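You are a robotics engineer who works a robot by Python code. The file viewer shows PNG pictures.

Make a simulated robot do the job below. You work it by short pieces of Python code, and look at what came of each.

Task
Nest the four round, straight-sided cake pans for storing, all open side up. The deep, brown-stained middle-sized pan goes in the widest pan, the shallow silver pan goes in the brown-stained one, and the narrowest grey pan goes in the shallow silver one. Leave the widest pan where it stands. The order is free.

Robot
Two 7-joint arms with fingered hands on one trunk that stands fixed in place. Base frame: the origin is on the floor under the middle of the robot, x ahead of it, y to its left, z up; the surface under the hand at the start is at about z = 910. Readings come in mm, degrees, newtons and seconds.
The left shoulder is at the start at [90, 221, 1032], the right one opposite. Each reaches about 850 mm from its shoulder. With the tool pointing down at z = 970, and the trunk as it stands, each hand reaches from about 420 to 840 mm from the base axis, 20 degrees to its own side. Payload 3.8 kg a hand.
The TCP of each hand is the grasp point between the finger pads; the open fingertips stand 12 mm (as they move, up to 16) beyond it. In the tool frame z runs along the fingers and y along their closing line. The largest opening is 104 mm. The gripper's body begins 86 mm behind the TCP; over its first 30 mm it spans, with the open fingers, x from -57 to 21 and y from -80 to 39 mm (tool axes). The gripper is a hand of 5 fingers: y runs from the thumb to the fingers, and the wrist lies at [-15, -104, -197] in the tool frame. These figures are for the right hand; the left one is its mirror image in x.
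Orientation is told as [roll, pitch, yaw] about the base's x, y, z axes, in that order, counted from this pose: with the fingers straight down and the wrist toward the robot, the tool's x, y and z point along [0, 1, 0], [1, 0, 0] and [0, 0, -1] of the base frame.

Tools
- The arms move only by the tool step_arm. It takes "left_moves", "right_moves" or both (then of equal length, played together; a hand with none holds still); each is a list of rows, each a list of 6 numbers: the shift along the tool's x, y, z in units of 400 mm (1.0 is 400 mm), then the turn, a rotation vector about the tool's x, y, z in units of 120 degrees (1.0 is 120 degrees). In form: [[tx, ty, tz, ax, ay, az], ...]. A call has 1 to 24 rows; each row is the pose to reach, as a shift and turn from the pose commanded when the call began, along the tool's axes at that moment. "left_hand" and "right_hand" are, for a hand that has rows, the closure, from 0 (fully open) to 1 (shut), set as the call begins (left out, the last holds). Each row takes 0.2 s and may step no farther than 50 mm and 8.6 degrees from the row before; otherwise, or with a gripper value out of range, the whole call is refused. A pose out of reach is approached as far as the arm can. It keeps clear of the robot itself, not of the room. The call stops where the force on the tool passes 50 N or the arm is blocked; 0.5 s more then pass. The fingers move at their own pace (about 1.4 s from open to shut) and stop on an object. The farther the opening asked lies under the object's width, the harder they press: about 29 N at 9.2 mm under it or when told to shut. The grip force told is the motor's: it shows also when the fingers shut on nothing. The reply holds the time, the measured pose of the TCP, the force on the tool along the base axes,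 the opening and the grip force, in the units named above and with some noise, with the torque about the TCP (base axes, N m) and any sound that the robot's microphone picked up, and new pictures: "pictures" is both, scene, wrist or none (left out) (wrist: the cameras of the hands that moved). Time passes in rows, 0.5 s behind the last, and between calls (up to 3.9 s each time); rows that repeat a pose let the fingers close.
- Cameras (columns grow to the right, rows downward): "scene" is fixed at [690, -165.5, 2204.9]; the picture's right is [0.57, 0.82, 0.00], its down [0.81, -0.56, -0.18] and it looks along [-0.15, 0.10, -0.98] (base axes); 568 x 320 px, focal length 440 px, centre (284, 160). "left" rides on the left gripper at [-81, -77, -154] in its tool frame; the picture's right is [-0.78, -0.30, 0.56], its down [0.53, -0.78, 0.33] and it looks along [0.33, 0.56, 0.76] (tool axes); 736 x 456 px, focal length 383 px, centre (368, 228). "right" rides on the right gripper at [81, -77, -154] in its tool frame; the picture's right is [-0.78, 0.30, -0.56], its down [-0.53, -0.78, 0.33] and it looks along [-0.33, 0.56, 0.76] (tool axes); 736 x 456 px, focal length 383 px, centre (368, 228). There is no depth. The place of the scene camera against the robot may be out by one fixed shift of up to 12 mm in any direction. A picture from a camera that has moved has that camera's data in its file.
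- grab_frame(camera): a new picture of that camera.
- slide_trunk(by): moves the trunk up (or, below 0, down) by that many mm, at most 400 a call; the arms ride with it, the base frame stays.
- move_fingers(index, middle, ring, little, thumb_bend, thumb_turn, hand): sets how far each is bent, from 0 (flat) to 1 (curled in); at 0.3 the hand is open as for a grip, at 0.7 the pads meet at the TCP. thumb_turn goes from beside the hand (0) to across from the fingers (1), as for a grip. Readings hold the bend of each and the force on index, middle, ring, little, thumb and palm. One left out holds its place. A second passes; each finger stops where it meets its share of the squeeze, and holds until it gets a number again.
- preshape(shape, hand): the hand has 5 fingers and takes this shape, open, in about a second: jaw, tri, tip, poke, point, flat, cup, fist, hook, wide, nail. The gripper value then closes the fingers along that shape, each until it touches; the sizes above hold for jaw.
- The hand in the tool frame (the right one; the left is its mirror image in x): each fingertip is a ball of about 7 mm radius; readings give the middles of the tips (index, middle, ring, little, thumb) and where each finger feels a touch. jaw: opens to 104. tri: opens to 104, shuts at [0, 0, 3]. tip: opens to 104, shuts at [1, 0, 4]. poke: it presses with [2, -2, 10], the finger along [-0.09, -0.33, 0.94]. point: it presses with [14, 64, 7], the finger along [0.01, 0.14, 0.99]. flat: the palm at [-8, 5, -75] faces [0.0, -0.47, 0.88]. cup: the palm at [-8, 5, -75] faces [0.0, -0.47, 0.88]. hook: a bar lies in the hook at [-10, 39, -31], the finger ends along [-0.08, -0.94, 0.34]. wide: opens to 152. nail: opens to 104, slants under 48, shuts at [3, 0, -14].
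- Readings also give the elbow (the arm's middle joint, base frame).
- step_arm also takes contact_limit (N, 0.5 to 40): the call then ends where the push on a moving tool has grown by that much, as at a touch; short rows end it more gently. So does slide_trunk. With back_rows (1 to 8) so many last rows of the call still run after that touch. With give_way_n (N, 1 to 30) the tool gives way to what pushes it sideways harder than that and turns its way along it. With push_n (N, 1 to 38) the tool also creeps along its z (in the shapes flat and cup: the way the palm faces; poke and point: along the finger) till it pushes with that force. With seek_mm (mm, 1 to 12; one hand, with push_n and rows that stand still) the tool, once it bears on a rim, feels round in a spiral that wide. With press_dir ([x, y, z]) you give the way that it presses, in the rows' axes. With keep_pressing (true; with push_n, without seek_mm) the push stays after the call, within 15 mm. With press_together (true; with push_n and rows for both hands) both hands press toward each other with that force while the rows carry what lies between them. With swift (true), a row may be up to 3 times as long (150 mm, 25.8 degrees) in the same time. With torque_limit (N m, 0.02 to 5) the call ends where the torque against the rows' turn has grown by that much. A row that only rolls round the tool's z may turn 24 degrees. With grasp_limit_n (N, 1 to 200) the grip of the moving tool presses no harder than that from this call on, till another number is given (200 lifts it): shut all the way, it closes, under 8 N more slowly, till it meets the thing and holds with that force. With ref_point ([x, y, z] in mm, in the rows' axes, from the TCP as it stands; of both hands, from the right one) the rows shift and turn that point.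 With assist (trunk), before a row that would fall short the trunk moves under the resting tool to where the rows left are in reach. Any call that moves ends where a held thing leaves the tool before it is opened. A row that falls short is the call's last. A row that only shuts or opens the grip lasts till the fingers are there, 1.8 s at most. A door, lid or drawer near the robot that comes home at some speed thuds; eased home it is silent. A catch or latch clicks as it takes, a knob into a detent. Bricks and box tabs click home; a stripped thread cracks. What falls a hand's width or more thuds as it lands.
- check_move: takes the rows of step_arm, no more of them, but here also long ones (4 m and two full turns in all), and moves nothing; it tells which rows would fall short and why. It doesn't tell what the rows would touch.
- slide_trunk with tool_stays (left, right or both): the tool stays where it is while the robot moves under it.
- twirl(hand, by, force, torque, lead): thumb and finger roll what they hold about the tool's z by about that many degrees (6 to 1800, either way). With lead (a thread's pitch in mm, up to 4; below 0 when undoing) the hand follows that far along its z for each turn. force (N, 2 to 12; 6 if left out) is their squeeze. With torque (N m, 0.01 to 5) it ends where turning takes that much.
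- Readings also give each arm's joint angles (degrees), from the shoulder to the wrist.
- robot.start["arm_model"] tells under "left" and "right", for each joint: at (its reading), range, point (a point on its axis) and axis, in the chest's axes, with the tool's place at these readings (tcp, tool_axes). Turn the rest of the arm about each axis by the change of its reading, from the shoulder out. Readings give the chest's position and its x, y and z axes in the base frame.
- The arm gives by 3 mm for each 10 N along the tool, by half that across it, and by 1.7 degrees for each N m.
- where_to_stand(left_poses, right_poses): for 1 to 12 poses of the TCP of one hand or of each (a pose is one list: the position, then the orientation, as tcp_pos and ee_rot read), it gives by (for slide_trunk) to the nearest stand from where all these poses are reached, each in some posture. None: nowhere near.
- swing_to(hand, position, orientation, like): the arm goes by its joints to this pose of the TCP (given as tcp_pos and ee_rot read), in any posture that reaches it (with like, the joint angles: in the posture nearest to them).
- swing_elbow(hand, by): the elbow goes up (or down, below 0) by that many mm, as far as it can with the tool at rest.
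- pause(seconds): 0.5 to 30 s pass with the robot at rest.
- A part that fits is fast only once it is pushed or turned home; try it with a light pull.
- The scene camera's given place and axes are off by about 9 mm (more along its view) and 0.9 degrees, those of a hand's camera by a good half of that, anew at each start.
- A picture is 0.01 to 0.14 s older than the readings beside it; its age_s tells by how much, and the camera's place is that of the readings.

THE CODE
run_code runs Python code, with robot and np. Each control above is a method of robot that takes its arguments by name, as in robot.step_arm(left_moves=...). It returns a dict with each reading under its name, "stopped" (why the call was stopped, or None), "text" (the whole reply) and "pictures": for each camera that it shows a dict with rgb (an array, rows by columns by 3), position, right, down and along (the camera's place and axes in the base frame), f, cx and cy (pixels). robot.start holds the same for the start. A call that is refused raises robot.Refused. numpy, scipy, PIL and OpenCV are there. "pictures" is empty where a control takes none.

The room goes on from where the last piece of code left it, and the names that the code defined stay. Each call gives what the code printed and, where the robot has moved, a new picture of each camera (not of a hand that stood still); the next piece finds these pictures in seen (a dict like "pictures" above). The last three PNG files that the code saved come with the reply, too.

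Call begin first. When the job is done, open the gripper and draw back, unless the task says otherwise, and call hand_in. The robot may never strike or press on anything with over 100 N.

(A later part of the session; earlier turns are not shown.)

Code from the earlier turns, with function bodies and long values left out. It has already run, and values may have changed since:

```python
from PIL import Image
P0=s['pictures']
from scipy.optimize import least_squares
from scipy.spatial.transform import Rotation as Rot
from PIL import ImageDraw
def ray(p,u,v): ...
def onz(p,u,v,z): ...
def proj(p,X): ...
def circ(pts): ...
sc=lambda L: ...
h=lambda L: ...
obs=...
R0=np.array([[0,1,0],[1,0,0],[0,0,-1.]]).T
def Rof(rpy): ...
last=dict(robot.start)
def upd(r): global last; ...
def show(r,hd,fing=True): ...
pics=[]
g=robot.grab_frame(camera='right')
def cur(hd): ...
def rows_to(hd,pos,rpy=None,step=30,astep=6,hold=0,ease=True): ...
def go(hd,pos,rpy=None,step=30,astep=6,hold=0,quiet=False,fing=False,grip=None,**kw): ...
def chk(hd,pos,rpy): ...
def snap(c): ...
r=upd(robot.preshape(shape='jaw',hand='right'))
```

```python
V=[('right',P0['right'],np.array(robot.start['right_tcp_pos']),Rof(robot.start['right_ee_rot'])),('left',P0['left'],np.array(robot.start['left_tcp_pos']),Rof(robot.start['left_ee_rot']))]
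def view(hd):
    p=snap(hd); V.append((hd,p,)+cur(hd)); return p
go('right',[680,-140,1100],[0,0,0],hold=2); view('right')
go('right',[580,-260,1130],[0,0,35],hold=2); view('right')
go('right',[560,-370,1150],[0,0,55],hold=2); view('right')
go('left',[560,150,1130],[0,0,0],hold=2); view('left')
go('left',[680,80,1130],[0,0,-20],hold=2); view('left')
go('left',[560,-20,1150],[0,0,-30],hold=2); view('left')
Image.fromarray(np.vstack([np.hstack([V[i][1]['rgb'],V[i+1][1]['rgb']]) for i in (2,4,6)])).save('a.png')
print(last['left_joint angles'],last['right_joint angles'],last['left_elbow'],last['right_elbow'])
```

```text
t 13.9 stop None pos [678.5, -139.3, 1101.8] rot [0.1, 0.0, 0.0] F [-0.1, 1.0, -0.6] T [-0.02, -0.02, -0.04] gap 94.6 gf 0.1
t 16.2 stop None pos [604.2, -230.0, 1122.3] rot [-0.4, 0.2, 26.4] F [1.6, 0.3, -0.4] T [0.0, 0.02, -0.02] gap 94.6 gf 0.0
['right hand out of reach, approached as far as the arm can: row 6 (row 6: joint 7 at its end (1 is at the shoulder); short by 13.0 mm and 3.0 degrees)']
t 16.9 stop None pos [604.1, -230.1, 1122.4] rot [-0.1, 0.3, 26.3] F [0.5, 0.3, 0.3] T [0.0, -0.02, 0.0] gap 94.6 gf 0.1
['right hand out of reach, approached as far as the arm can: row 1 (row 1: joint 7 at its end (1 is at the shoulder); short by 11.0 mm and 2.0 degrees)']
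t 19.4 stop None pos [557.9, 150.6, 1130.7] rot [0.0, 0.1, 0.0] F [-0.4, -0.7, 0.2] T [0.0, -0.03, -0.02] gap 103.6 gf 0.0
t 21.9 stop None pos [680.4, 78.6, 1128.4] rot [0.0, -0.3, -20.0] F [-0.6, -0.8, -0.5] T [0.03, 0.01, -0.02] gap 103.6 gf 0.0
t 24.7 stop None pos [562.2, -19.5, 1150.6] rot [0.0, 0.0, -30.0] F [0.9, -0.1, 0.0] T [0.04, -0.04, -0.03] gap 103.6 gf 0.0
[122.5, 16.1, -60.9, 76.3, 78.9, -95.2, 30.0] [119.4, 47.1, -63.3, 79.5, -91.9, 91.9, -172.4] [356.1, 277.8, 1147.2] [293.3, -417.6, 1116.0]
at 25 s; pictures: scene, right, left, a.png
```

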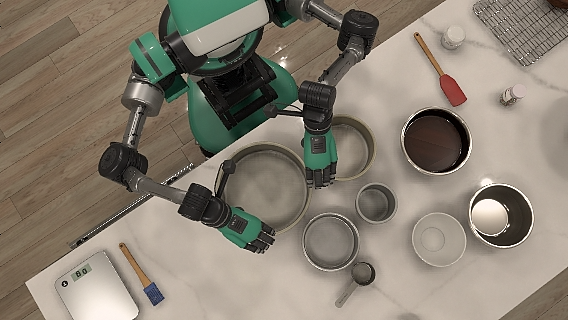

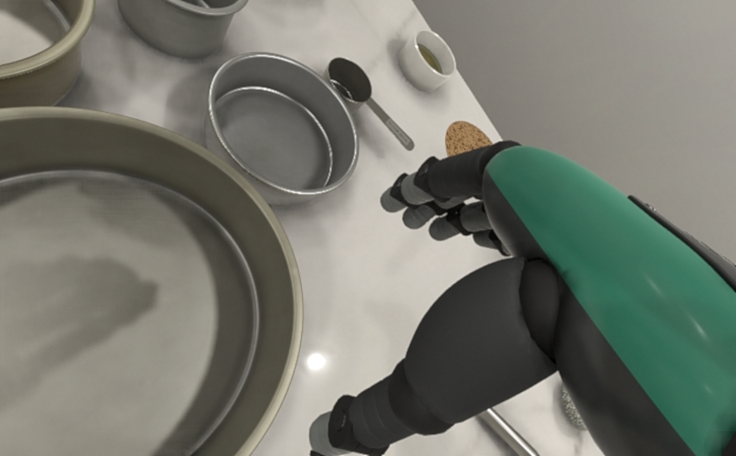

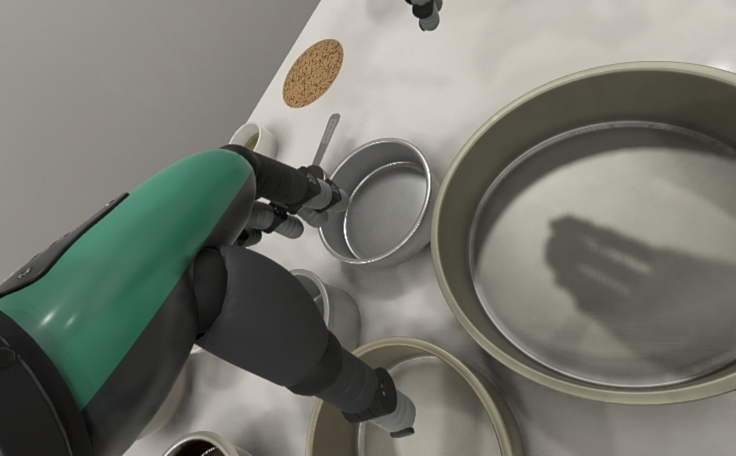

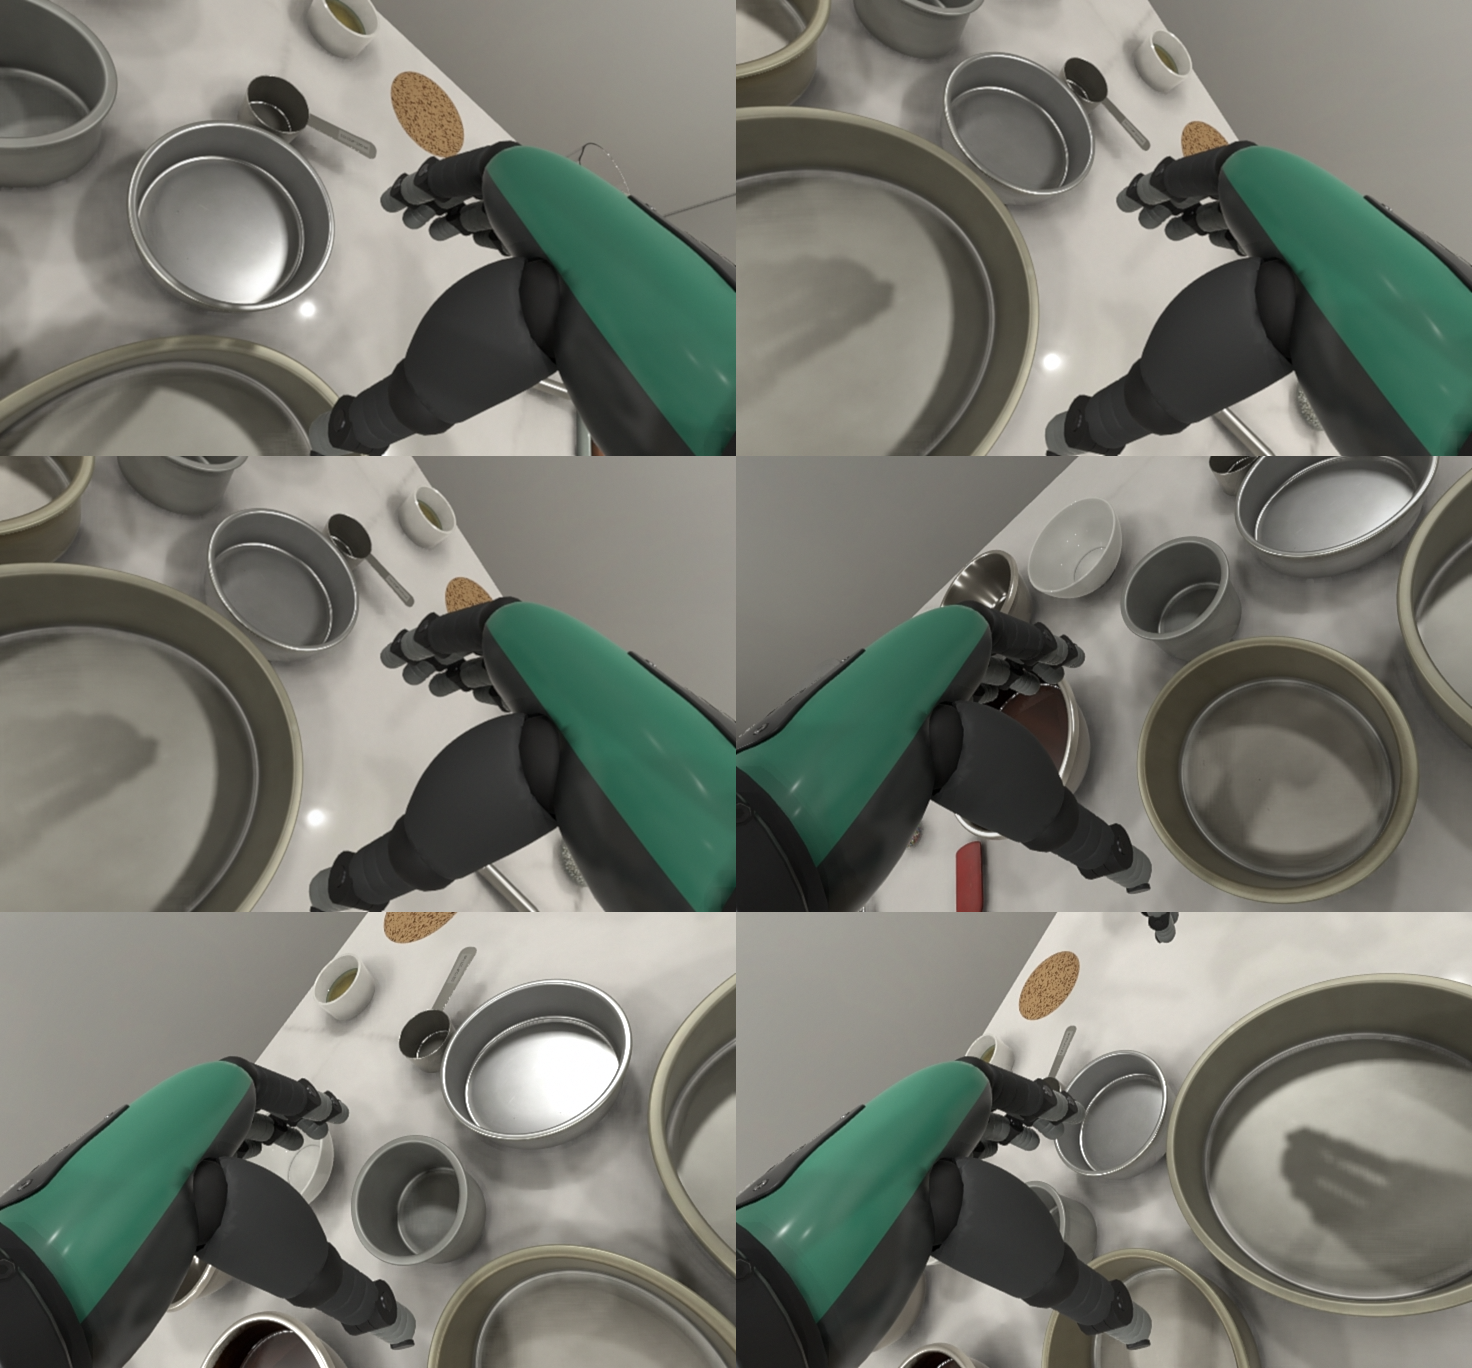

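```python
O=[]
for n,o in obs.items():
    for c,L in o.items():
        if c!='scene': O.append((0 if c=='right' else 1,n,np.array(L)))
more={2:{'silver':[(225,121),(290,145),(330,200),(334,240),(300,295),(250,310),(180,290),(135,235),(130,190),(165,135)],'wide':[(200,336),(100,352),(20,390),(290,362),(330,395)],'grey':[(118,70),(100,25),(105,115),(50,148),(5,150)]},
3:{'silver':[(255,52),(310,68),(350,115),(358,150),(335,188),(300,195),(240,165),(208,100),(220,66)],'wide':[(30,106),(150,122),(240,172),(290,245),(303,320),(285,395),(250,450)],'brown':[(94,10),(75,48),(10,76)]},
5:{'brown':[(530,181),(620,208),(680,300),(660,390),(560,446),(450,415),(402,310),(440,220)],'grey':[(455,79),(492,110),(470,168),(425,187),(385,150),(405,98)],'silver':[(500,55),(520,92),(570,104),(650,75),(700,20)],'wide':[(661,145),(680,70),(730,5),(690,245)]},
6:{'silver':[(560,67),(615,85),(633,125),(600,190),(520,228),(460,205),(440,160),(480,92)],'grey':[(415,222),(462,248),(475,290),(455,338),(415,353),(365,330),(351,285),(370,238)],'brown':[(550,332),(470,360),(436,420),(650,360),(720,425)],'wide':[(649,200),(670,130),(730,65),(680,305)]},
7:{'wide':[(650,61),(540,85),(460,150),(431,235),(470,330),(560,390),(650,404),(730,390)],'silver':[(395,138),(432,175),(415,240),(370,265),(330,250)],'brown':[(400,337),(470,370),(510,440),(310,420)]}}
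for i,o in more.items():
    for n,L in o.items(): O.append((i,n,np.array(L,float)))
names=['wide','brown','silver','grey']
def corr(hd,p,R,m):
    q=dict(p); dR=Rot.from_rotvec(R@np.radians(m[3:])).as_matrix()
    q['position']=p['position']+R@m[:3]
    for k in('right','down','along'): q[k]=dR@p[k]
    return q
def unpack(x): return {n:x[4*i:4*i+4] for i,n in enumerate(names)},{'right':x[16:22],'left':x[22:28]}
def res(x):
    C,M=unpack(x); out=[]
    for i,n,L in O:
        hd,p,t,R=V[i]; q=corr(hd,p,R,M[hd]); c=C[n]
        for u,v in L:
            X=onz(q,u,v,c[2]); out.append(np.hypot(X[0]-c[0],X[1]-c[1])-c[3])
    for hd in M: out+=list(M[hd][:3]/3)+list(M[hd][3:]/0.35)
    return np.array(out)
x0=np.r_[530,-143,985,137,562,109,988,97,760,-72,962,83,750,96,985,59,np.zeros(12)]
sol=least_squares(res,x0,loss='soft_l1'); C,M=unpack(sol.x)
print({k:np.round(v,1) for k,v in C.items()},{k:np.round(v,2) for k,v in M.items()},np.std(res(sol.x)))
def ring(c,r=None,z=None,n=90):
    a=np.linspace(0,2*np.pi,n,endpoint=False); r=c[3] if r is None else r; z=c[2] if z is None else z
    return np.c_[c[0]+r*np.cos(a),c[1]+r*np.sin(a),np.full(n,z)]
def overlay(q,rings,k=2):
    im=Image.fromarray(q['rgb']); im=im.resize((im.width*k,im.height*k),Image.BICUBIC); d=ImageDraw.Draw(im)
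    for X in rings:
        for u,v in proj(q,X):
            u=(u+.5)*k-.5; v=(v+.5)*k-.5
            d.ellipse((u-1,v-1,u+1,v+1),fill='red')
    return im
for f,i in (('a',5),('b',6),('c',2)):
    hd,p,t,R=V[i]; overlay(corr(hd,p,R,M[hd]),[ring(c) for c in C.values()]).save(f+'.png')
```

```text
{'wide': array([ 528.1, -146.8,  988.9,  136.1]), 'brown': array([557.2, 106.3, 987.4,  98. ]), 'silver': array([758.5, -76.2, 961.8,  83.1]), 'grey': array([741.9,  90.9, 989.3,  59.3])} {'right': array([ 5.58,  0.87,  3.02,  0.01, -0.51,  0.37]), 'left': array([ -2.8 , -11.47,  -5.2 ,   0.07,  -0.34,   0.05])} 2.1123486247868652
at 25 s; pictures: a.png, b.png, c.png
```

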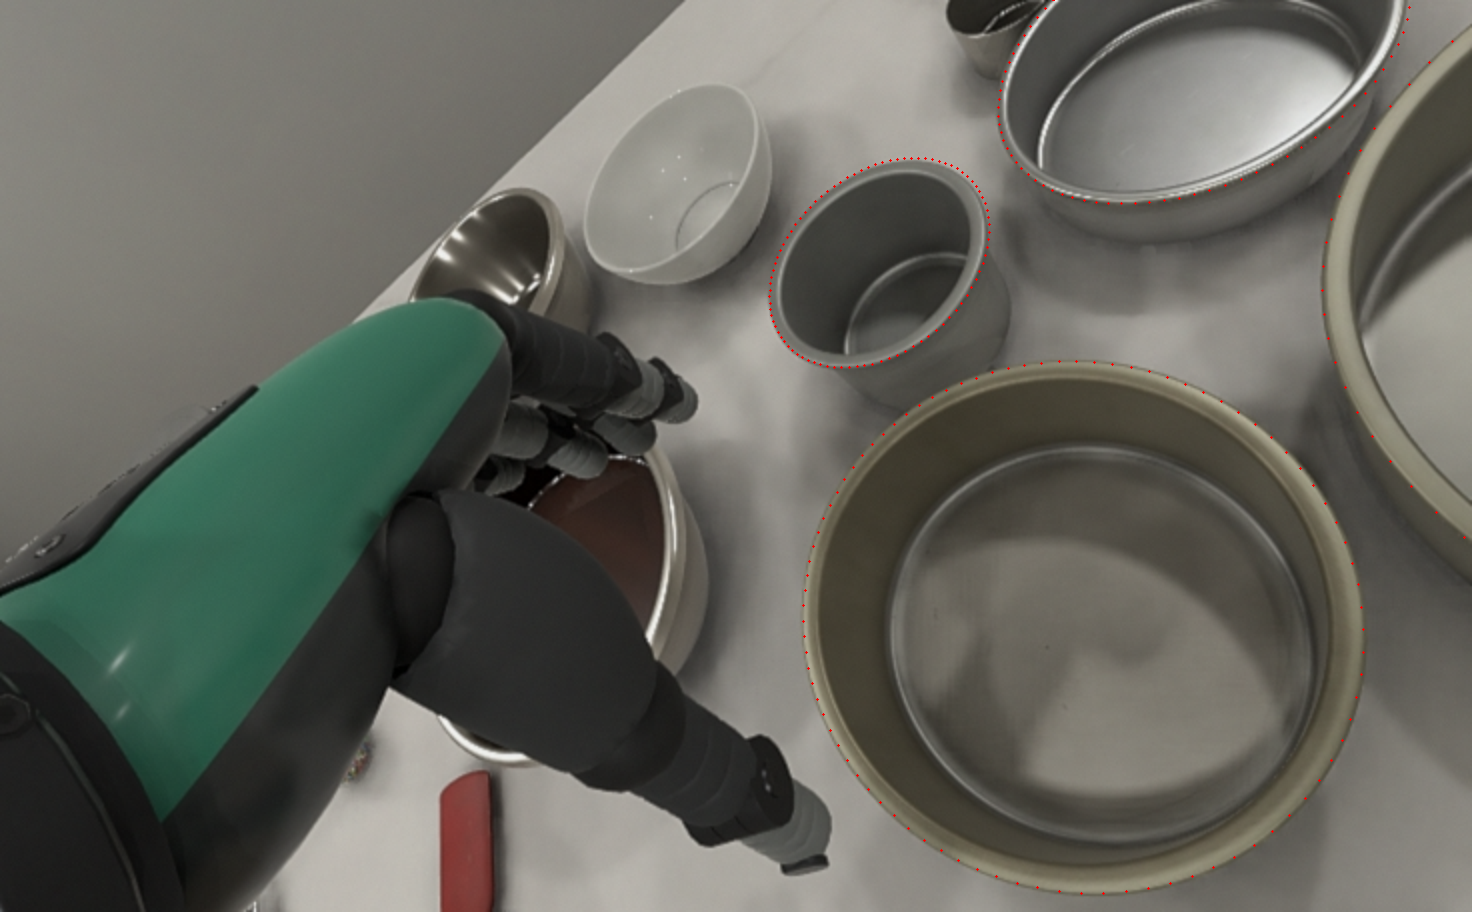

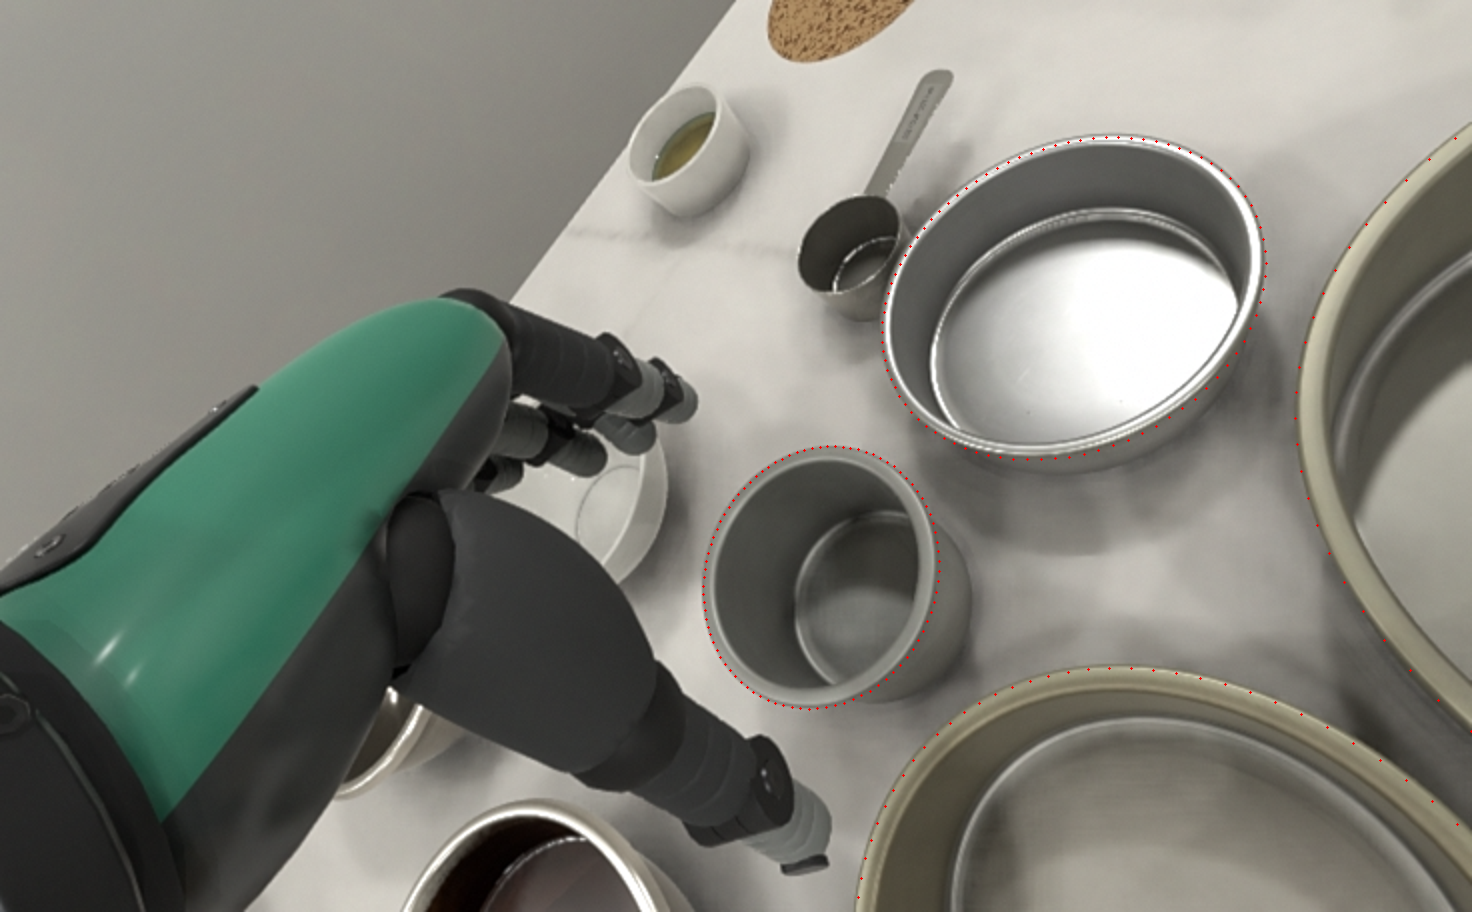

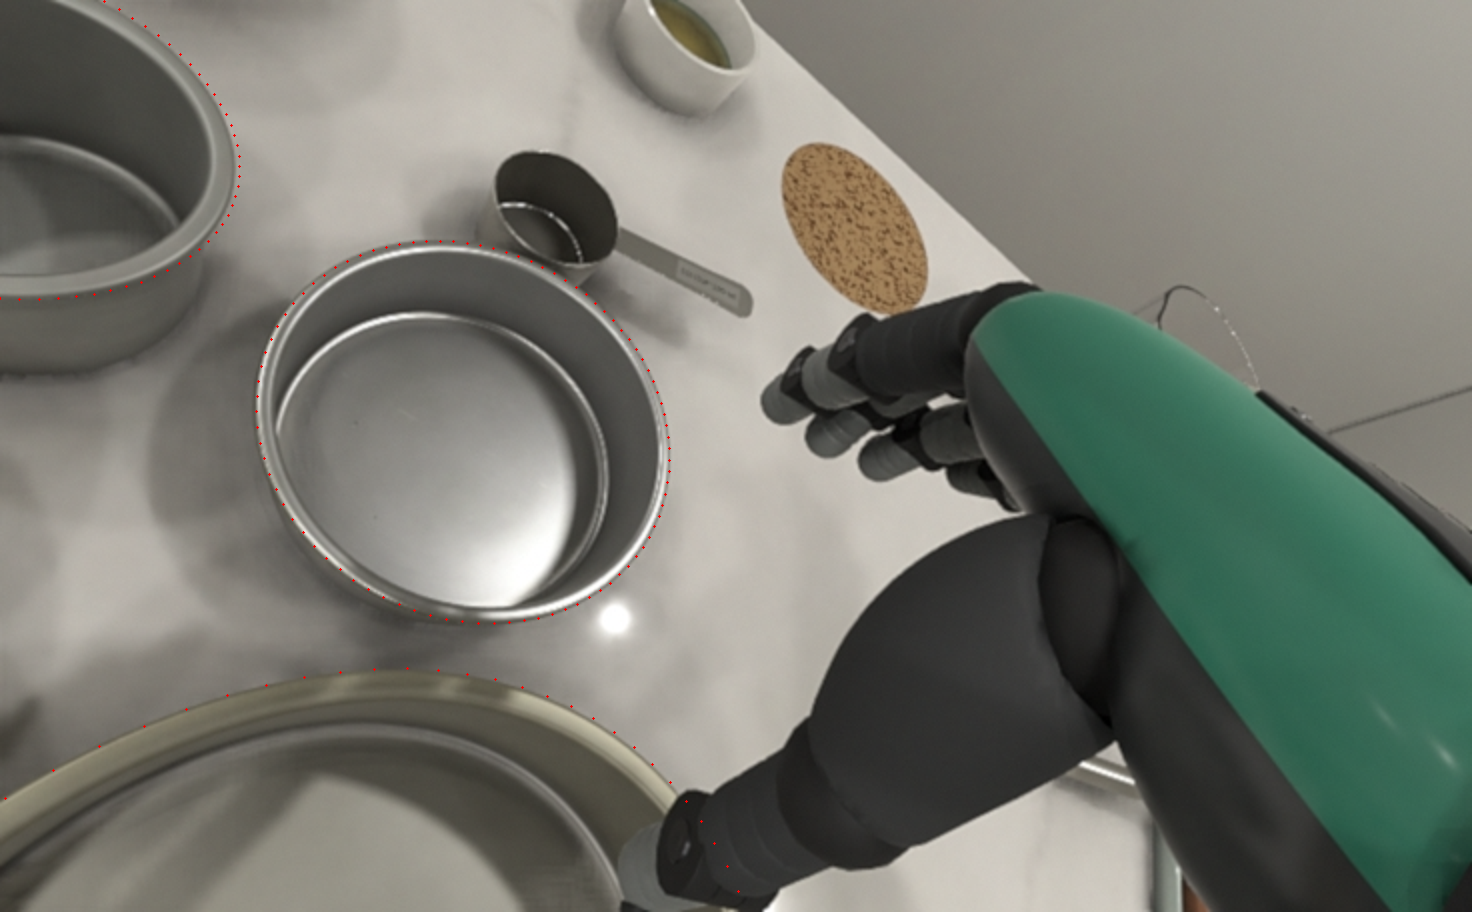

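```python
rr=res(sol.x);k=0
for i,n,L in O:
    print(i,n,np.round(rr[k:k+len(L)],1)); k+=len(L)
for i in (0,1):
    hd,p,t,R=V[i]; tips=np.array(robot.start[hd+'_fingertips'])@R.T+t
    print(hd,np.round(proj(p,tips),1).tolist(),np.round(proj(corr(hd,p,R,M[hd]),tips),1).tolist())
ims=[]
for i,box in ((0,(290,140,530,456)),(1,(206,140,446,456))):
    hd,p,t,R=V[i]; tips=np.array(robot.start[hd+'_fingertips'])@R.T+t
    im=overlay(p,[tips],3); ims.append(np.array(im.crop([b*3 for b in box])))
Image.fromarray(np.hstack(ims)).save('a.png')
```

```text
0 wide [ 0.1  0.7 -0.4 -0.5  2.   0.1  0.2  1.4]
1 brown [ 0.7  1.  -1.5 -0.7  0.2 -0.9  0.6  4. ]
0 brown [-0.1 -0.1 -0.7  0.3 -0. ]
0 silver [-0.2 -0.3 -1.3 -0.7  0.3 -0.4  0.5  0.2]
1 silver [ 0.1 -1.1  0.8  2.2  2.2]
0 grey [-0.5 -5.5 -1.7 -0.9 -1.1 -0.4 -1.6  0. ]
1 grey [-1.  -1.3 -0.6  0.3 -0.2 -1.1 -0.1  0.5]
2 silver [-0.4  0.  -0.   0.2 -0.  -1.1 -1.1 -0.7 -0.5  0.2]
2 wide [-1.2 -0.  -0.5 -3.8 -4.6]
2 grey [ 0.1  6.9 -1.6  1.1  0.5]
3 silver [ 0.2  1.9 -0.2  0.3 -0.5  0.1 -1.2 -1.   0.1]
3 wide [-0.6 -0.2  0.5 -0.5  0.6  0.8 -0.7]
3 brown [0.1 1.5 0.5]
5 brown [-0.3 -0.9 -0.1  0.2  0.   2.6 -0.4 -1.3]
5 grey [-0.2 -1.9  4.1  3.7 -0.3  6.1]
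5 silver [-1.   0.4  2.7  1.   0.2]
5 wide [0.1 1.8 7.3 7.1]
6 silver [ 1.7  2.3  0.3 -4.1 -1.6 -3.6  1.5  4.7]
6 grey [ 1.2  1.3  5.   5.9 -0.2 -3.1  1.7  6.9]
6 brown [ 1.5  3.1 -0.4 -1.8 -7.9]
6 wide [-0.7  0.2  1.3  0.5]
7 wide [-0.9  0.5 -0.1 -0.4 -2.4 -0.5 -0.  -0.2]
7 silver [-1.4 -0.3  6.5  3.3 -1. ]
7 brown [-1.1 -0.5  0.2  1.2]
right [[386.6, 204.8], [407.5, 220.6], [433.6, 233.7], [472.6, 239.1], [321.0, 427.0]] [[393.3, 206.9], [413.9, 222.7], [440.0, 235.7], [479.3, 241.3], [331.5, 431.7]]
left [[351.6, 202.1], [330.6, 217.8], [304.0, 231.3], [265.6, 238.3], [417.7, 422.6]] [[346.0, 194.3], [325.9, 209.6], [300.6, 222.4], [263.9, 228.6], [405.7, 397.0]]
at 25 s; pictures: a.png
```

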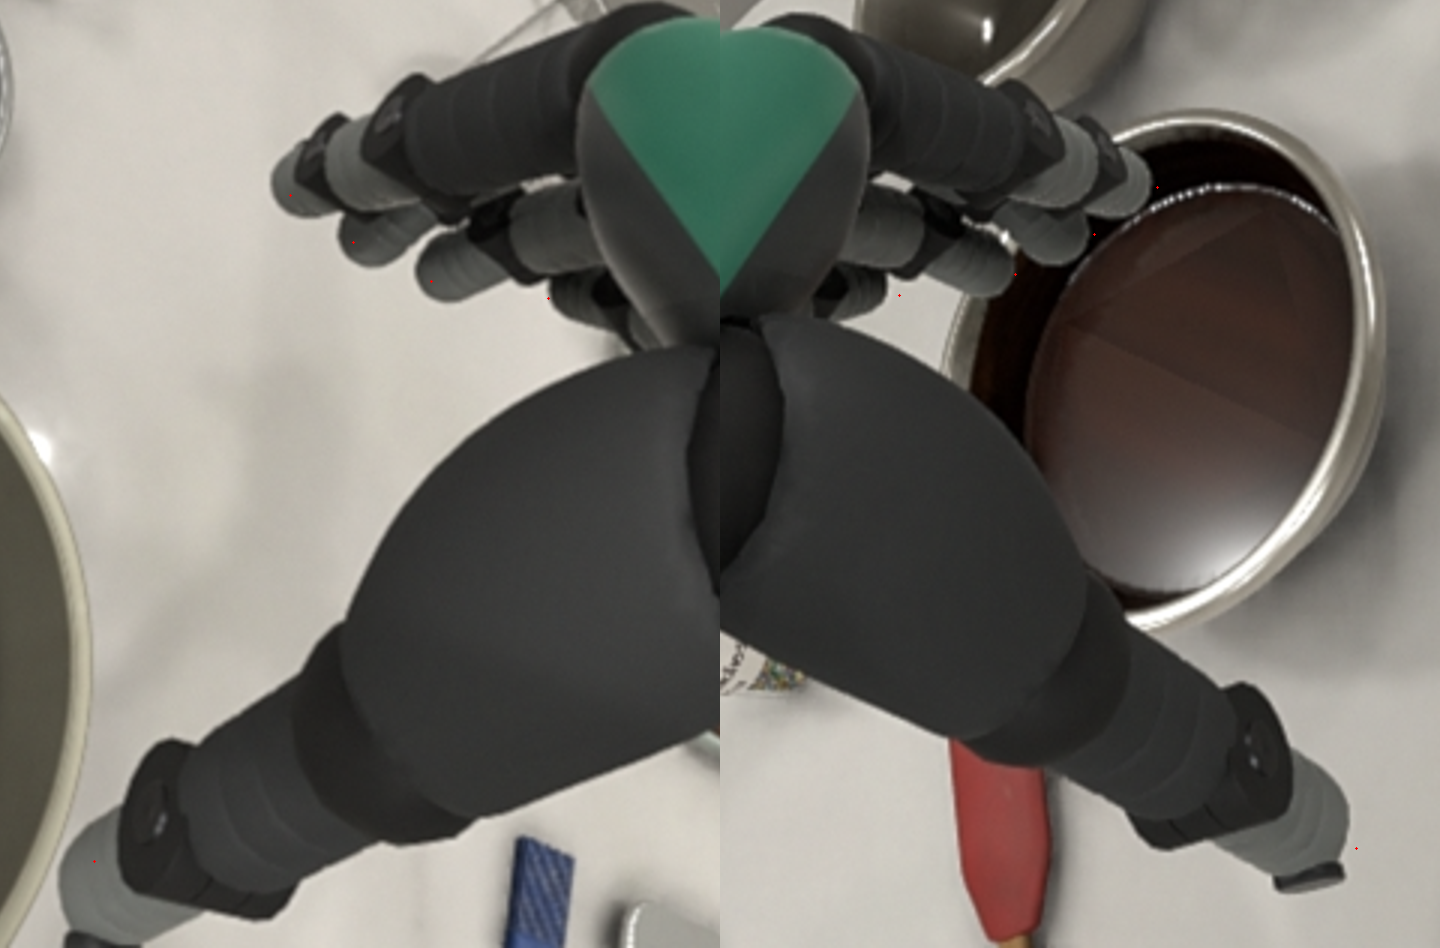

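```python
from scipy.ndimage import map_coordinates, gaussian_filter
TP={0:np.array([(391.7,200),(414,218),(439,230),(327,433)])-0.35,1:np.array([(338.3,201.3),(317.7,217.7),(293.7,228.7),(398.7,411.7)])-0.35}
def snapedge(q,c,uv,w=2.5):
    g=gaussian_filter(q['rgb'].astype(float),(0.6,0.6,0))
    X=onz(q,uv[0],uv[1],c[2]); a=np.arctan2(X[1]-c[1],X[0]-c[0])
    pt=lambda a:proj(q,[c[0]+c[3]*np.cos(a),c[1]+c[3]*np.sin(a),c[2]])[0]
    p0=pt(a); t=pt(a+0.01)-pt(a-0.01); t/=np.linalg.norm(t); nn=np.array([t[1],-t[0]])
    s=np.arange(-w,w+.01,0.25); prof=0
    for o in (-2,-1,0,1,2):
        pp=p0+o*t+s[:,None]*nn
        prof=prof+np.stack([map_coordinates(g[...,k],[pp[:,1],pp[:,0]],order=1,mode='nearest') for k in range(3)],1)
    gr=np.linalg.norm(np.gradient(prof,axis=0),axis=1)
    return p0+s[np.argmax(gr)]*nn
def res2(x):
    C,M=unpack(x); out=[]
    for i,n,L in O2:
        hd,p,t,R=V[i]; q=corr(hd,p,R,M[hd]); c=C[n]
        for u,v in L:
            X=onz(q,u,v,c[2]); out.append(np.hypot(X[0]-c[0],X[1]-c[1])-c[3])
    for i in (0,1):
        hd,p,t,R=V[i]; tips=np.array(robot.start[hd+'_fingertips'])[[0,1,2,4]]@R.T+t
        out+=list(((proj(corr(hd,p,R,M[hd]),tips)-TP[i])/1.5).ravel())
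    for hd in M: out+=list(M[hd][:3]/3)+list(M[hd][3:]/0.4)
    return np.array(out)
O2=O; sol=least_squares(res2,sol.x,loss='soft_l1')
for it in range(3):
    C,M=unpack(sol.x)
    O2=[(i,n,np.array([snapedge(corr(V[i][0],V[i][1],V[i][3],M[V[i][0]]),C[n],uv) for uv in L])) for i,n,L in O]
    sol=least_squares(res2,sol.x,loss='soft_l1'); C,M=unpack(sol.x)
    print({k:np.round(v,1).tolist() for k,v in C.items()},{k:np.round(v,2).tolist() for k,v in M.items()},np.std(res2(sol.x)))
print(np.round(res2(sol.x)[-28:],1))
# inner radius and floor
hd,p,t,R=V[5]; q=corr(hd,p,R,M[hd])
inner=h([(1090,381),(818,620),(1340,650),(1100,868),(900,440),(1270,465)])
print('brown inner',circ([onz(q,u,v,C['brown'][2]) for u,v in inner]))
fl=h([(1080,443),(886,630),(1316,650),(1110,848),(950,485),(1250,510)])
for z in (908,912,916,920): print('floor',z,circ([onz(q,u,v,z) for u,v in fl]))
hd,p,t,R=V[2]; q=corr(hd,p,R,M[hd])
print('silver inner',circ([onz(q,u,v,C['silver'][2]) for u,v in h([(440,253),(272,400),(657,450),(500,608),(330,290),(590,315)])]))
for z in (908,912,916,920): print('floor',z,circ([onz(q,u,v,z) for u,v in h([(420,311),(280,420),(608,470),(540,355),(330,342),(585,555)])]))
hd,p,t,R=V[6]; q=corr(hd,p,R,M[hd])
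print('grey inner',circ([onz(q,u,v,C['grey'][2]) for u,v in h([(830,460),(713,590),(918,560),(810,687),(750,497),(885,650)])]))
```

```text
{'wide': [529.2, -150.5, 986.8, 135.5], 'brown': [559.8, 101.8, 984.3, 97.6], 'silver': [759.5, -80.5, 959.1, 81.4], 'grey': [745.5, 87.0, 985.1, 58.8]} {'right': [-0.98, 2.03, 9.2, -0.29, -0.21, 0.41], 'left': [-5.75, -7.52, -1.6, 0.21, -0.44, 0.27]} 0.9029555955375695
{'wide': [529.3, -150.4, 987.6, 135.3], 'brown': [559.7, 101.7, 984.9, 97.6], 'silver': [758.1, -80.4, 960.5, 80.2], 'grey': [744.7, 86.7, 986.5, 58.6]} {'right': [-1.3, 1.59, 9.68, -0.44, -0.14, 0.39], 'left': [-5.86, -7.9, -1.88, 0.13, -0.43, 0.31]} 1.03544295499784
{'wide': [529.2, -150.4, 987.3, 135.4], 'brown': [559.5, 101.7, 984.8, 97.5], 'silver': [756.7, -79.9, 961.0, 79.4], 'grey': [744.4, 86.9, 986.3, 58.6]} {'right': [-0.76, 1.69, 9.35, -0.4, -0.23, 0.39], 'left': [-5.68, -7.44, -1.88, 0.25, -0.48, 0.28]} 1.0393494058464277
[-0.2  0.2 -0.7 -0.8  0.6  0.2 -0.1  0.3  0.5 -0.6  0.8 -1.3 -0.3  0.1
  0.  -1.3 -0.3  0.6  3.1 -1.  -0.6  1.  -1.9 -2.5 -0.6  0.6 -1.2  0.7]
brown inner (np.float64(559.1852616727361), np.float64(101.73611266348712), np.float64(90.5078752380491), np.float64(0.5778981366472082))
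floor 908 (np.float64(562.558743175148), np.float64(103.52924586468134), np.float64(90.09223192262256), np.float64(0.9362647181025161))
floor 912 (np.float64(561.6278842121751), np.float64(103.12670860394951), np.float64(89.13810431790166), np.float64(0.9263491460959377))
floor 916 (np.float64(560.6970252492038), np.float64(102.72417134321927), np.float64(88.18397671318802), np.float64(0.9164335740893156))
floor 920 (np.float64(559.766166286232), np.float64(102.32163408248721), np.float64(87.22984910846748), np.float64(0.9065180020827224))
silver inner (np.float64(758.0167643417827), np.float64(-79.84807875339266), np.float64(75.99183226854008), np.float64(0.33915058922635577))
floor 908 (np.float64(762.3274672378374), np.float64(-80.93108220912654), np.float64(73.82906258277383), np.float64(0.862013719449576))
floor 912 (np.float64(760.4352961146558), np.float64(-80.67614196643353), np.float64(72.95726581173386), np.float64(0.8518347905708501))
floor 916 (np.float64(758.543124991476), np.float64(-80.4212017237387), np.float64(72.08546904069247), np.float64(0.8416558616921967))
floor 920 (np.float64(756.6509538682994), np.float64(-80.16626148104433), np.float64(71.21367226965629), np.float64(0.8314769328135313))
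grey inner (np.float64(744.9876331687906), np.float64(86.01663578572789), np.float64(51.58888792056841), np.float64(0.3747603079203728))
at 25 s; pictures: none, as the robot has not moved
```

```python
print('edge',onz(P0['scene'],25,283,910),onz(P0['scene'],445,0,910))
go('right',[540,-430,1170],[0,0,-10],hold=1)
go('left',[553,109,1070],[0,0,0],hold=2)
r=upd(robot.move_fingers(index=0.25,middle=0.27,ring=0.25,little=0.2,thumb_bend=0.2,thumb_turn=0.97,hand='left')); show(r,'left')
print(last['left_joint angles'],last['left_elbow'],last['right_elbow'])
p=view('left'); q=corr('left',p,cur('left')[1],M['left'])
overlay(q,[ring(c) for c in C.values()]).save('a.png')
```

```text
edge [ 370.5647353 -841.9064363  910.       ] [363.54671371 688.07914934 910.        ]
t 29.5 stop None pos [544.1, -430.2, 1167.5] rot [0.2, 0.2, -9.8] F [0.3, -0.2, -0.1] T [0.0, 0.01, 0.0] gap 94.6 gf 0.0
t 31.7 stop None pos [551.1, 110.7, 1071.4] rot [0.0, 0.2, 0.0] F [0.6, -0.4, -1.1] T [0.0, -0.02, -0.03] gap 103.6 gf 0.0
t 32.7 stop None pos [551.2, 110.5, 1071.6] rot [0.0, 0.3, 0.0] F [-1.2, 0.9, 0.8] T [0.02, 0.02, 0.03] gap 115.7 gf 0.0
   bend [0.27, 0.27, 0.25, 0.23, 0.25, 0.94] ff [0.1, 0.0, 0.1, 0.0, 0.0, 0.0] 
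   tips [[-7.3, 62.3, 1.4], [11.1, 64.0, 3.1], [27.4, 66.4, -1.4], [45.0, 60.7, -21.7], [-5.0, -67.9, -1.5]]
[112.6, 38.4, -63.3, 102.8, 69.7, -102.1, 56.9] [322.4, 382.4, 1104.1] [220.0, -470.3, 1122.7]
at 33 s; pictures: scene, right, left, a.png
```

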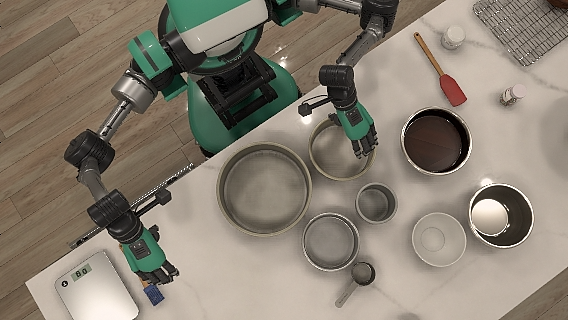

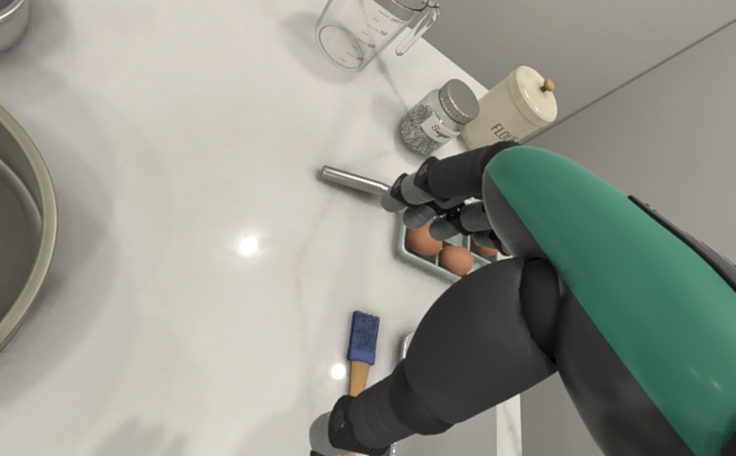

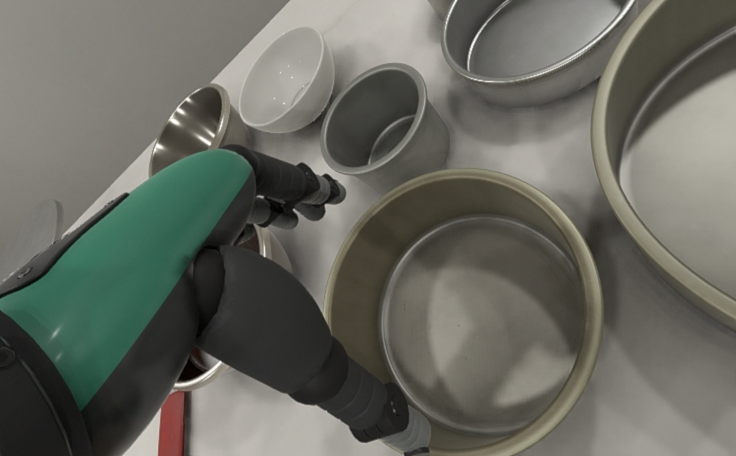

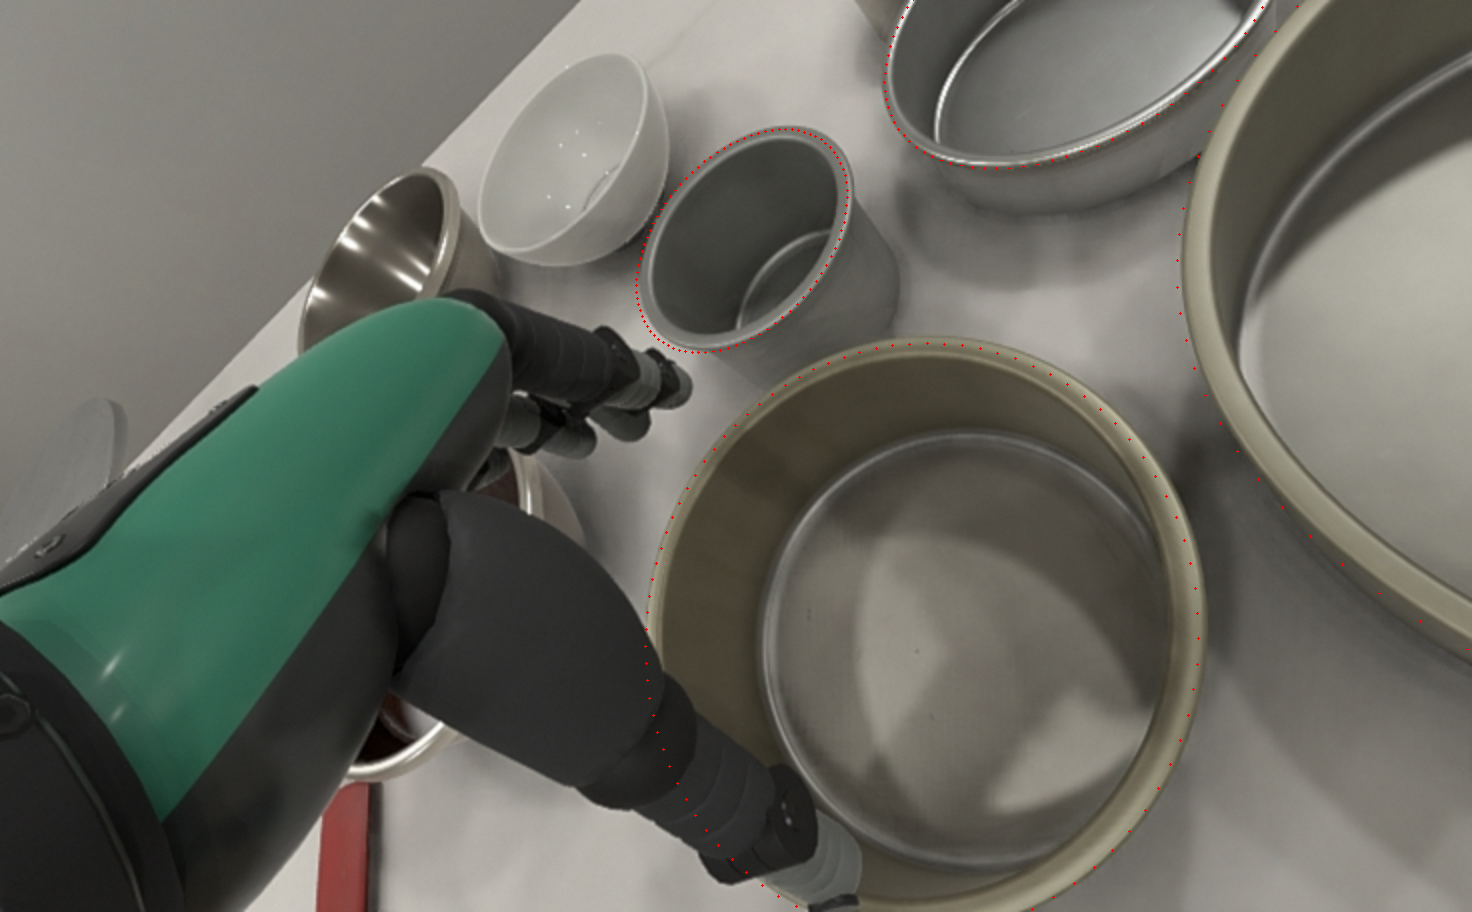

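```python
r=upd(robot.move_fingers(thumb_bend=0.28,thumb_turn=0.98,hand='left'))
go('left',[553,96,1010],[0,0,0],hold=1)
r=go('left',[553,96,940],[0,0,0],step=10,hold=2,contact_limit=5,grasp_limit_n=20,fing=True)
print(last['left_elbow'])
r=upd(robot.move_fingers(index=0.17,middle=0.19,ring=0.18,little=0.12,thumb_bend=0.14,hand='left')); show(r,'left')
```

```text
t 37.6 stop None pos [553.3, 96.8, 1009.2] rot [-0.2, 0.0, 0.0] F [-0.8, 0.3, 0.2] T [0.03, 0.0, 0.0] gap 112.1 gf 0.1
t 41.4 stop None pos [553.9, 95.4, 940.0] rot [0.4, -0.4, 0.0] F [1.0, 0.4, -0.6] T [-0.01, -0.01, 0.01] gap 112.9 gf 0.1
   bend [0.25, 0.27, 0.25, 0.21, 0.25, 0.95] ff [0.0, 0.0, 0.1, 0.1, 0.0, 0.0] 
   tips [[-7.3, 66.0, 0.1], [11.1, 64.0, 3.1], [27.4, 66.4, -1.4], [45.3, 63.4, -23.2], [-3.1, -61.9, 0.1]]
[316.2, 395.6, 1046.9]
t 42.4 stop None pos [553.8, 95.3, 940.2] rot [0.4, -0.4, 0.0] F [-0.4, 0.5, -0.1] T [0.02, 0.01, 0.04] gap 129.8 gf 0.1
   bend [0.17, 0.19, 0.18, 0.2, 0.28, 0.94] ff [0.0, 0.0, 0.0, 0.0, 0.0, 0.1] 
   tips [[-8.2, 74.6, -4.5], [10.8, 77.3, -0.4], [28.9, 77.0, -7.1], [46.7, 62.3, -22.5], [-4.2, -69.2, -2.2]]
at 43 s; pictures: scene, left
```

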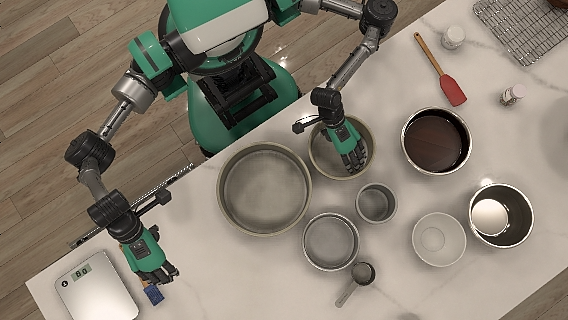

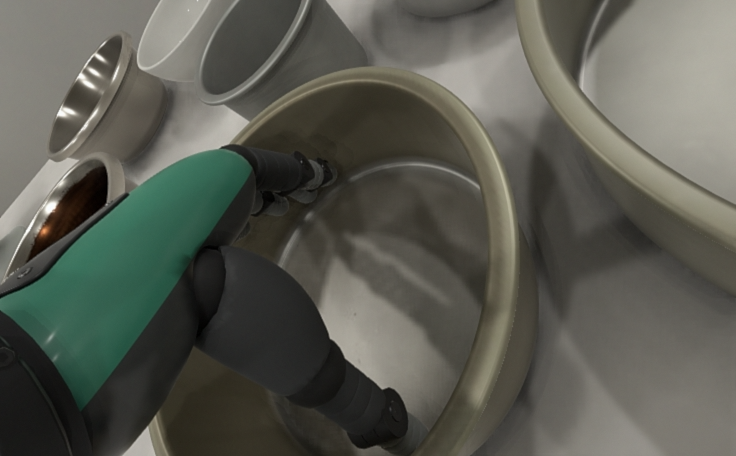

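```python
def fing(hd,**k):
    r=upd(robot.move_fingers(hand=hd,**k)); show(r,hd); 
    print([l for l in r['text'].split('\n') if ('touch' in l or 'sound' in l) ])
    return r
r=fing('left',index=0.11,middle=0.14,ring=0.13,little=0.05,thumb_bend=0.06)
if max(r['left_finger forces'])<3:
    r=fing('left',index=0.07,middle=0.11,ring=0.09,little=0.0,thumb_bend=0.02)
```

```text
t 46.5 stop None pos [554.4, 95.4, 940.2] rot [0.4, -0.1, 0.0] F [-0.4, -0.5, -1.0] T [-0.02, 0.04, 0.0] gap 135.0 gf 11.1
   bend [0.12, 0.14, 0.14, 0.18, 0.13, 0.98] ff [0.0, 5.2, 5.9, 0.0, 10.9, 0.0] 
   tips [[-9.6, 81.8, -9.7], [10.7, 86.0, -4.0], [30.3, 82.3, -10.9], [48.0, 65.0, -24.2], [-5.6, -68.5, -1.8]]
['left_touch: [-, [14.9, 92.9, -5.4], [33.7, 88.2, -7.2], -, [-10.2, -76.8, 0.7]]']
at 47 s; pictures: scene, left
```

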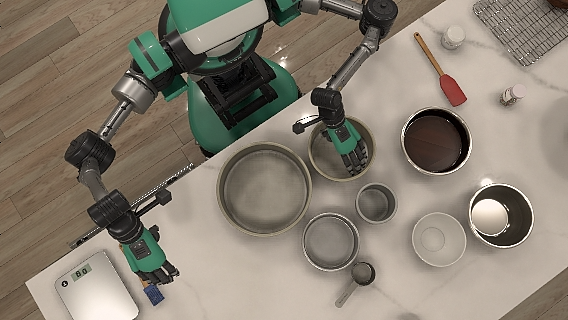

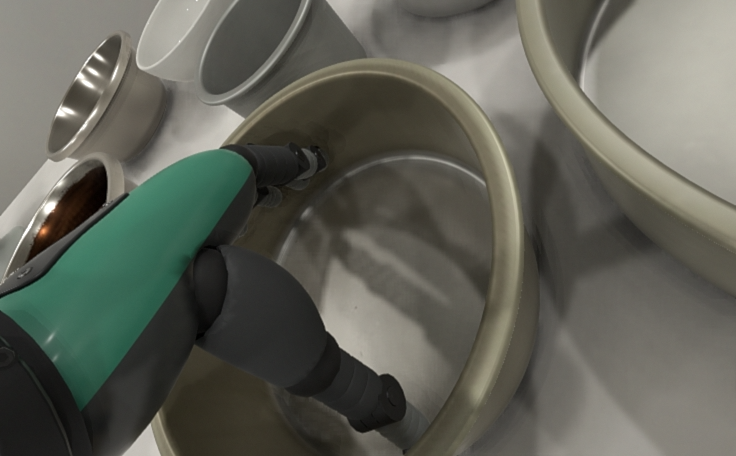

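```python
r=fing('left',index=0.07,little=0.0)
p,R=cur('left')
r=go('left',p+[0,0,15],[0,0,0],step=4,hold=4,fing=True)
print(r['text'])
```

```text
t 49.5 stop None pos [552.9, 95.8, 939.6] rot [0.4, -0.5, 0.0] F [0.5, -0.3, -0.1] T [0.04, -0.12, -0.03] gap 137.2 gf 7.8
   bend [0.11, 0.15, 0.15, 0.16, 0.08, 0.98] ff [0.9, 1.4, 5.7, 0.0, 8.0, 0.0] 
   tips [[-10.0, 82.1, -9.7], [11.3, 84.4, -4.0], [29.7, 80.5, -7.9], [49.2, 66.2, -25.3], [-5.7, -69.8, -3.2]]
['left_touch: [[-14.6, 89.7, -8.8], [14.9, 91.1, -2.2], [33.6, 87.7, -4.5], -, [-11.5, -77.7, -1.0]]']
t 51.8 stop None pos [554.1, 97.5, 954.4] rot [0.0, 0.1, 0.0] F [-0.3, -0.2, -2.3] T [-0.04, -0.01, 0.01] gap 137.6 gf 8.0
   bend [0.11, 0.14, 0.14, 0.15, 0.08, 0.96] ff [0.0, 2.3, 6.1, 0.0, 8.5, 0.1] 
   tips [[-10.0, 83.2, -11.0], [12.6, 85.6, -2.7], [30.0, 82.4, -9.4], [50.0, 65.8, -26.8], [-4.2, -69.2, -1.7]]
time_s: 51.8
left_tcp_pos: [554.1, 97.5, 954.4]
left_ee_rot: [0.0, 0.1, 0.0]
left_force: [-0.3, -0.2, -2.3]
left_mean force: [-0.18, -0.11, -2.54]
left_torque: [-0.04, -0.01, 0.01]
left_finger_gap: 137.6
left_gripper_force: 8.0
left_shape: fingers
left_bend: [0.11, 0.14, 0.14, 0.15, 0.08, 0.96]
left_finger forces: [0.0, 2.3, 6.1, 0.0, 8.5, 0.1]
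left_fingertips: [[-10.0, 83.2, -11.0], [12.6, 85.6, -2.7], [30.0, 82.4, -9.4], [50.0, 65.8, -26.8], [-4.2, -69.2, -1.7]]
left_touch: [-, [16.6, 92.1, 2.1], [35.3, 89.0, -6.0], -, [-7.9, -78.0, 0.8]]
left_joint angles: [101.2, 41.9, -69.5, 112.2, 60.0, -93.0, 64.1]
left_elbow: [316.8, 393.6, 1050.5]
right_tcp_pos: [544.4, -429.7, 1167.4]
right_ee_rot: [0.2, 0.2, -9.8]
right_force: [-0.3, 0.6, -0.4]
right_mean force: [0.26, 0.08, 0.02]
right_torque: [-0.03, -0.01, -0.01]
right_finger_gap: 94.6
right_gripper_force: 0.0
right_shape: jaw
right_bend: [0.32, 0.3, 0.3, 0.31, 0.35, 0.97]
right_finger forces: [0.1, 0.0, 0.1, 0.0, 0.0, 0.1]
right_fingertips: [[6.6, 57.7, 2.1], [-10.5, 59.0, 3.9], [-28.9, 60.5, 0.1], [-42.5, 57.0, -18.9], [-0.5, -59.8, -0.1]]
right_joint angles: [125.6, 63.6, -61.9, 79.1, -105.3, 103.7, -160.6]
right_elbow: [219.8, -470.4, 1122.7]
left joints allow a turn about the tool's z of: [160.0, -140.0]
trunk travel left (down, up): [-144.0, 312.0]
chest position: [44.1, 0.0, 1064.8]
chest axes: [[0.9673, 0.0, -0.2537], [0.0, 1.0, 0.0], [0.2537, 0.0, 0.9673]]
at 52 s; pictures: scene, left
```

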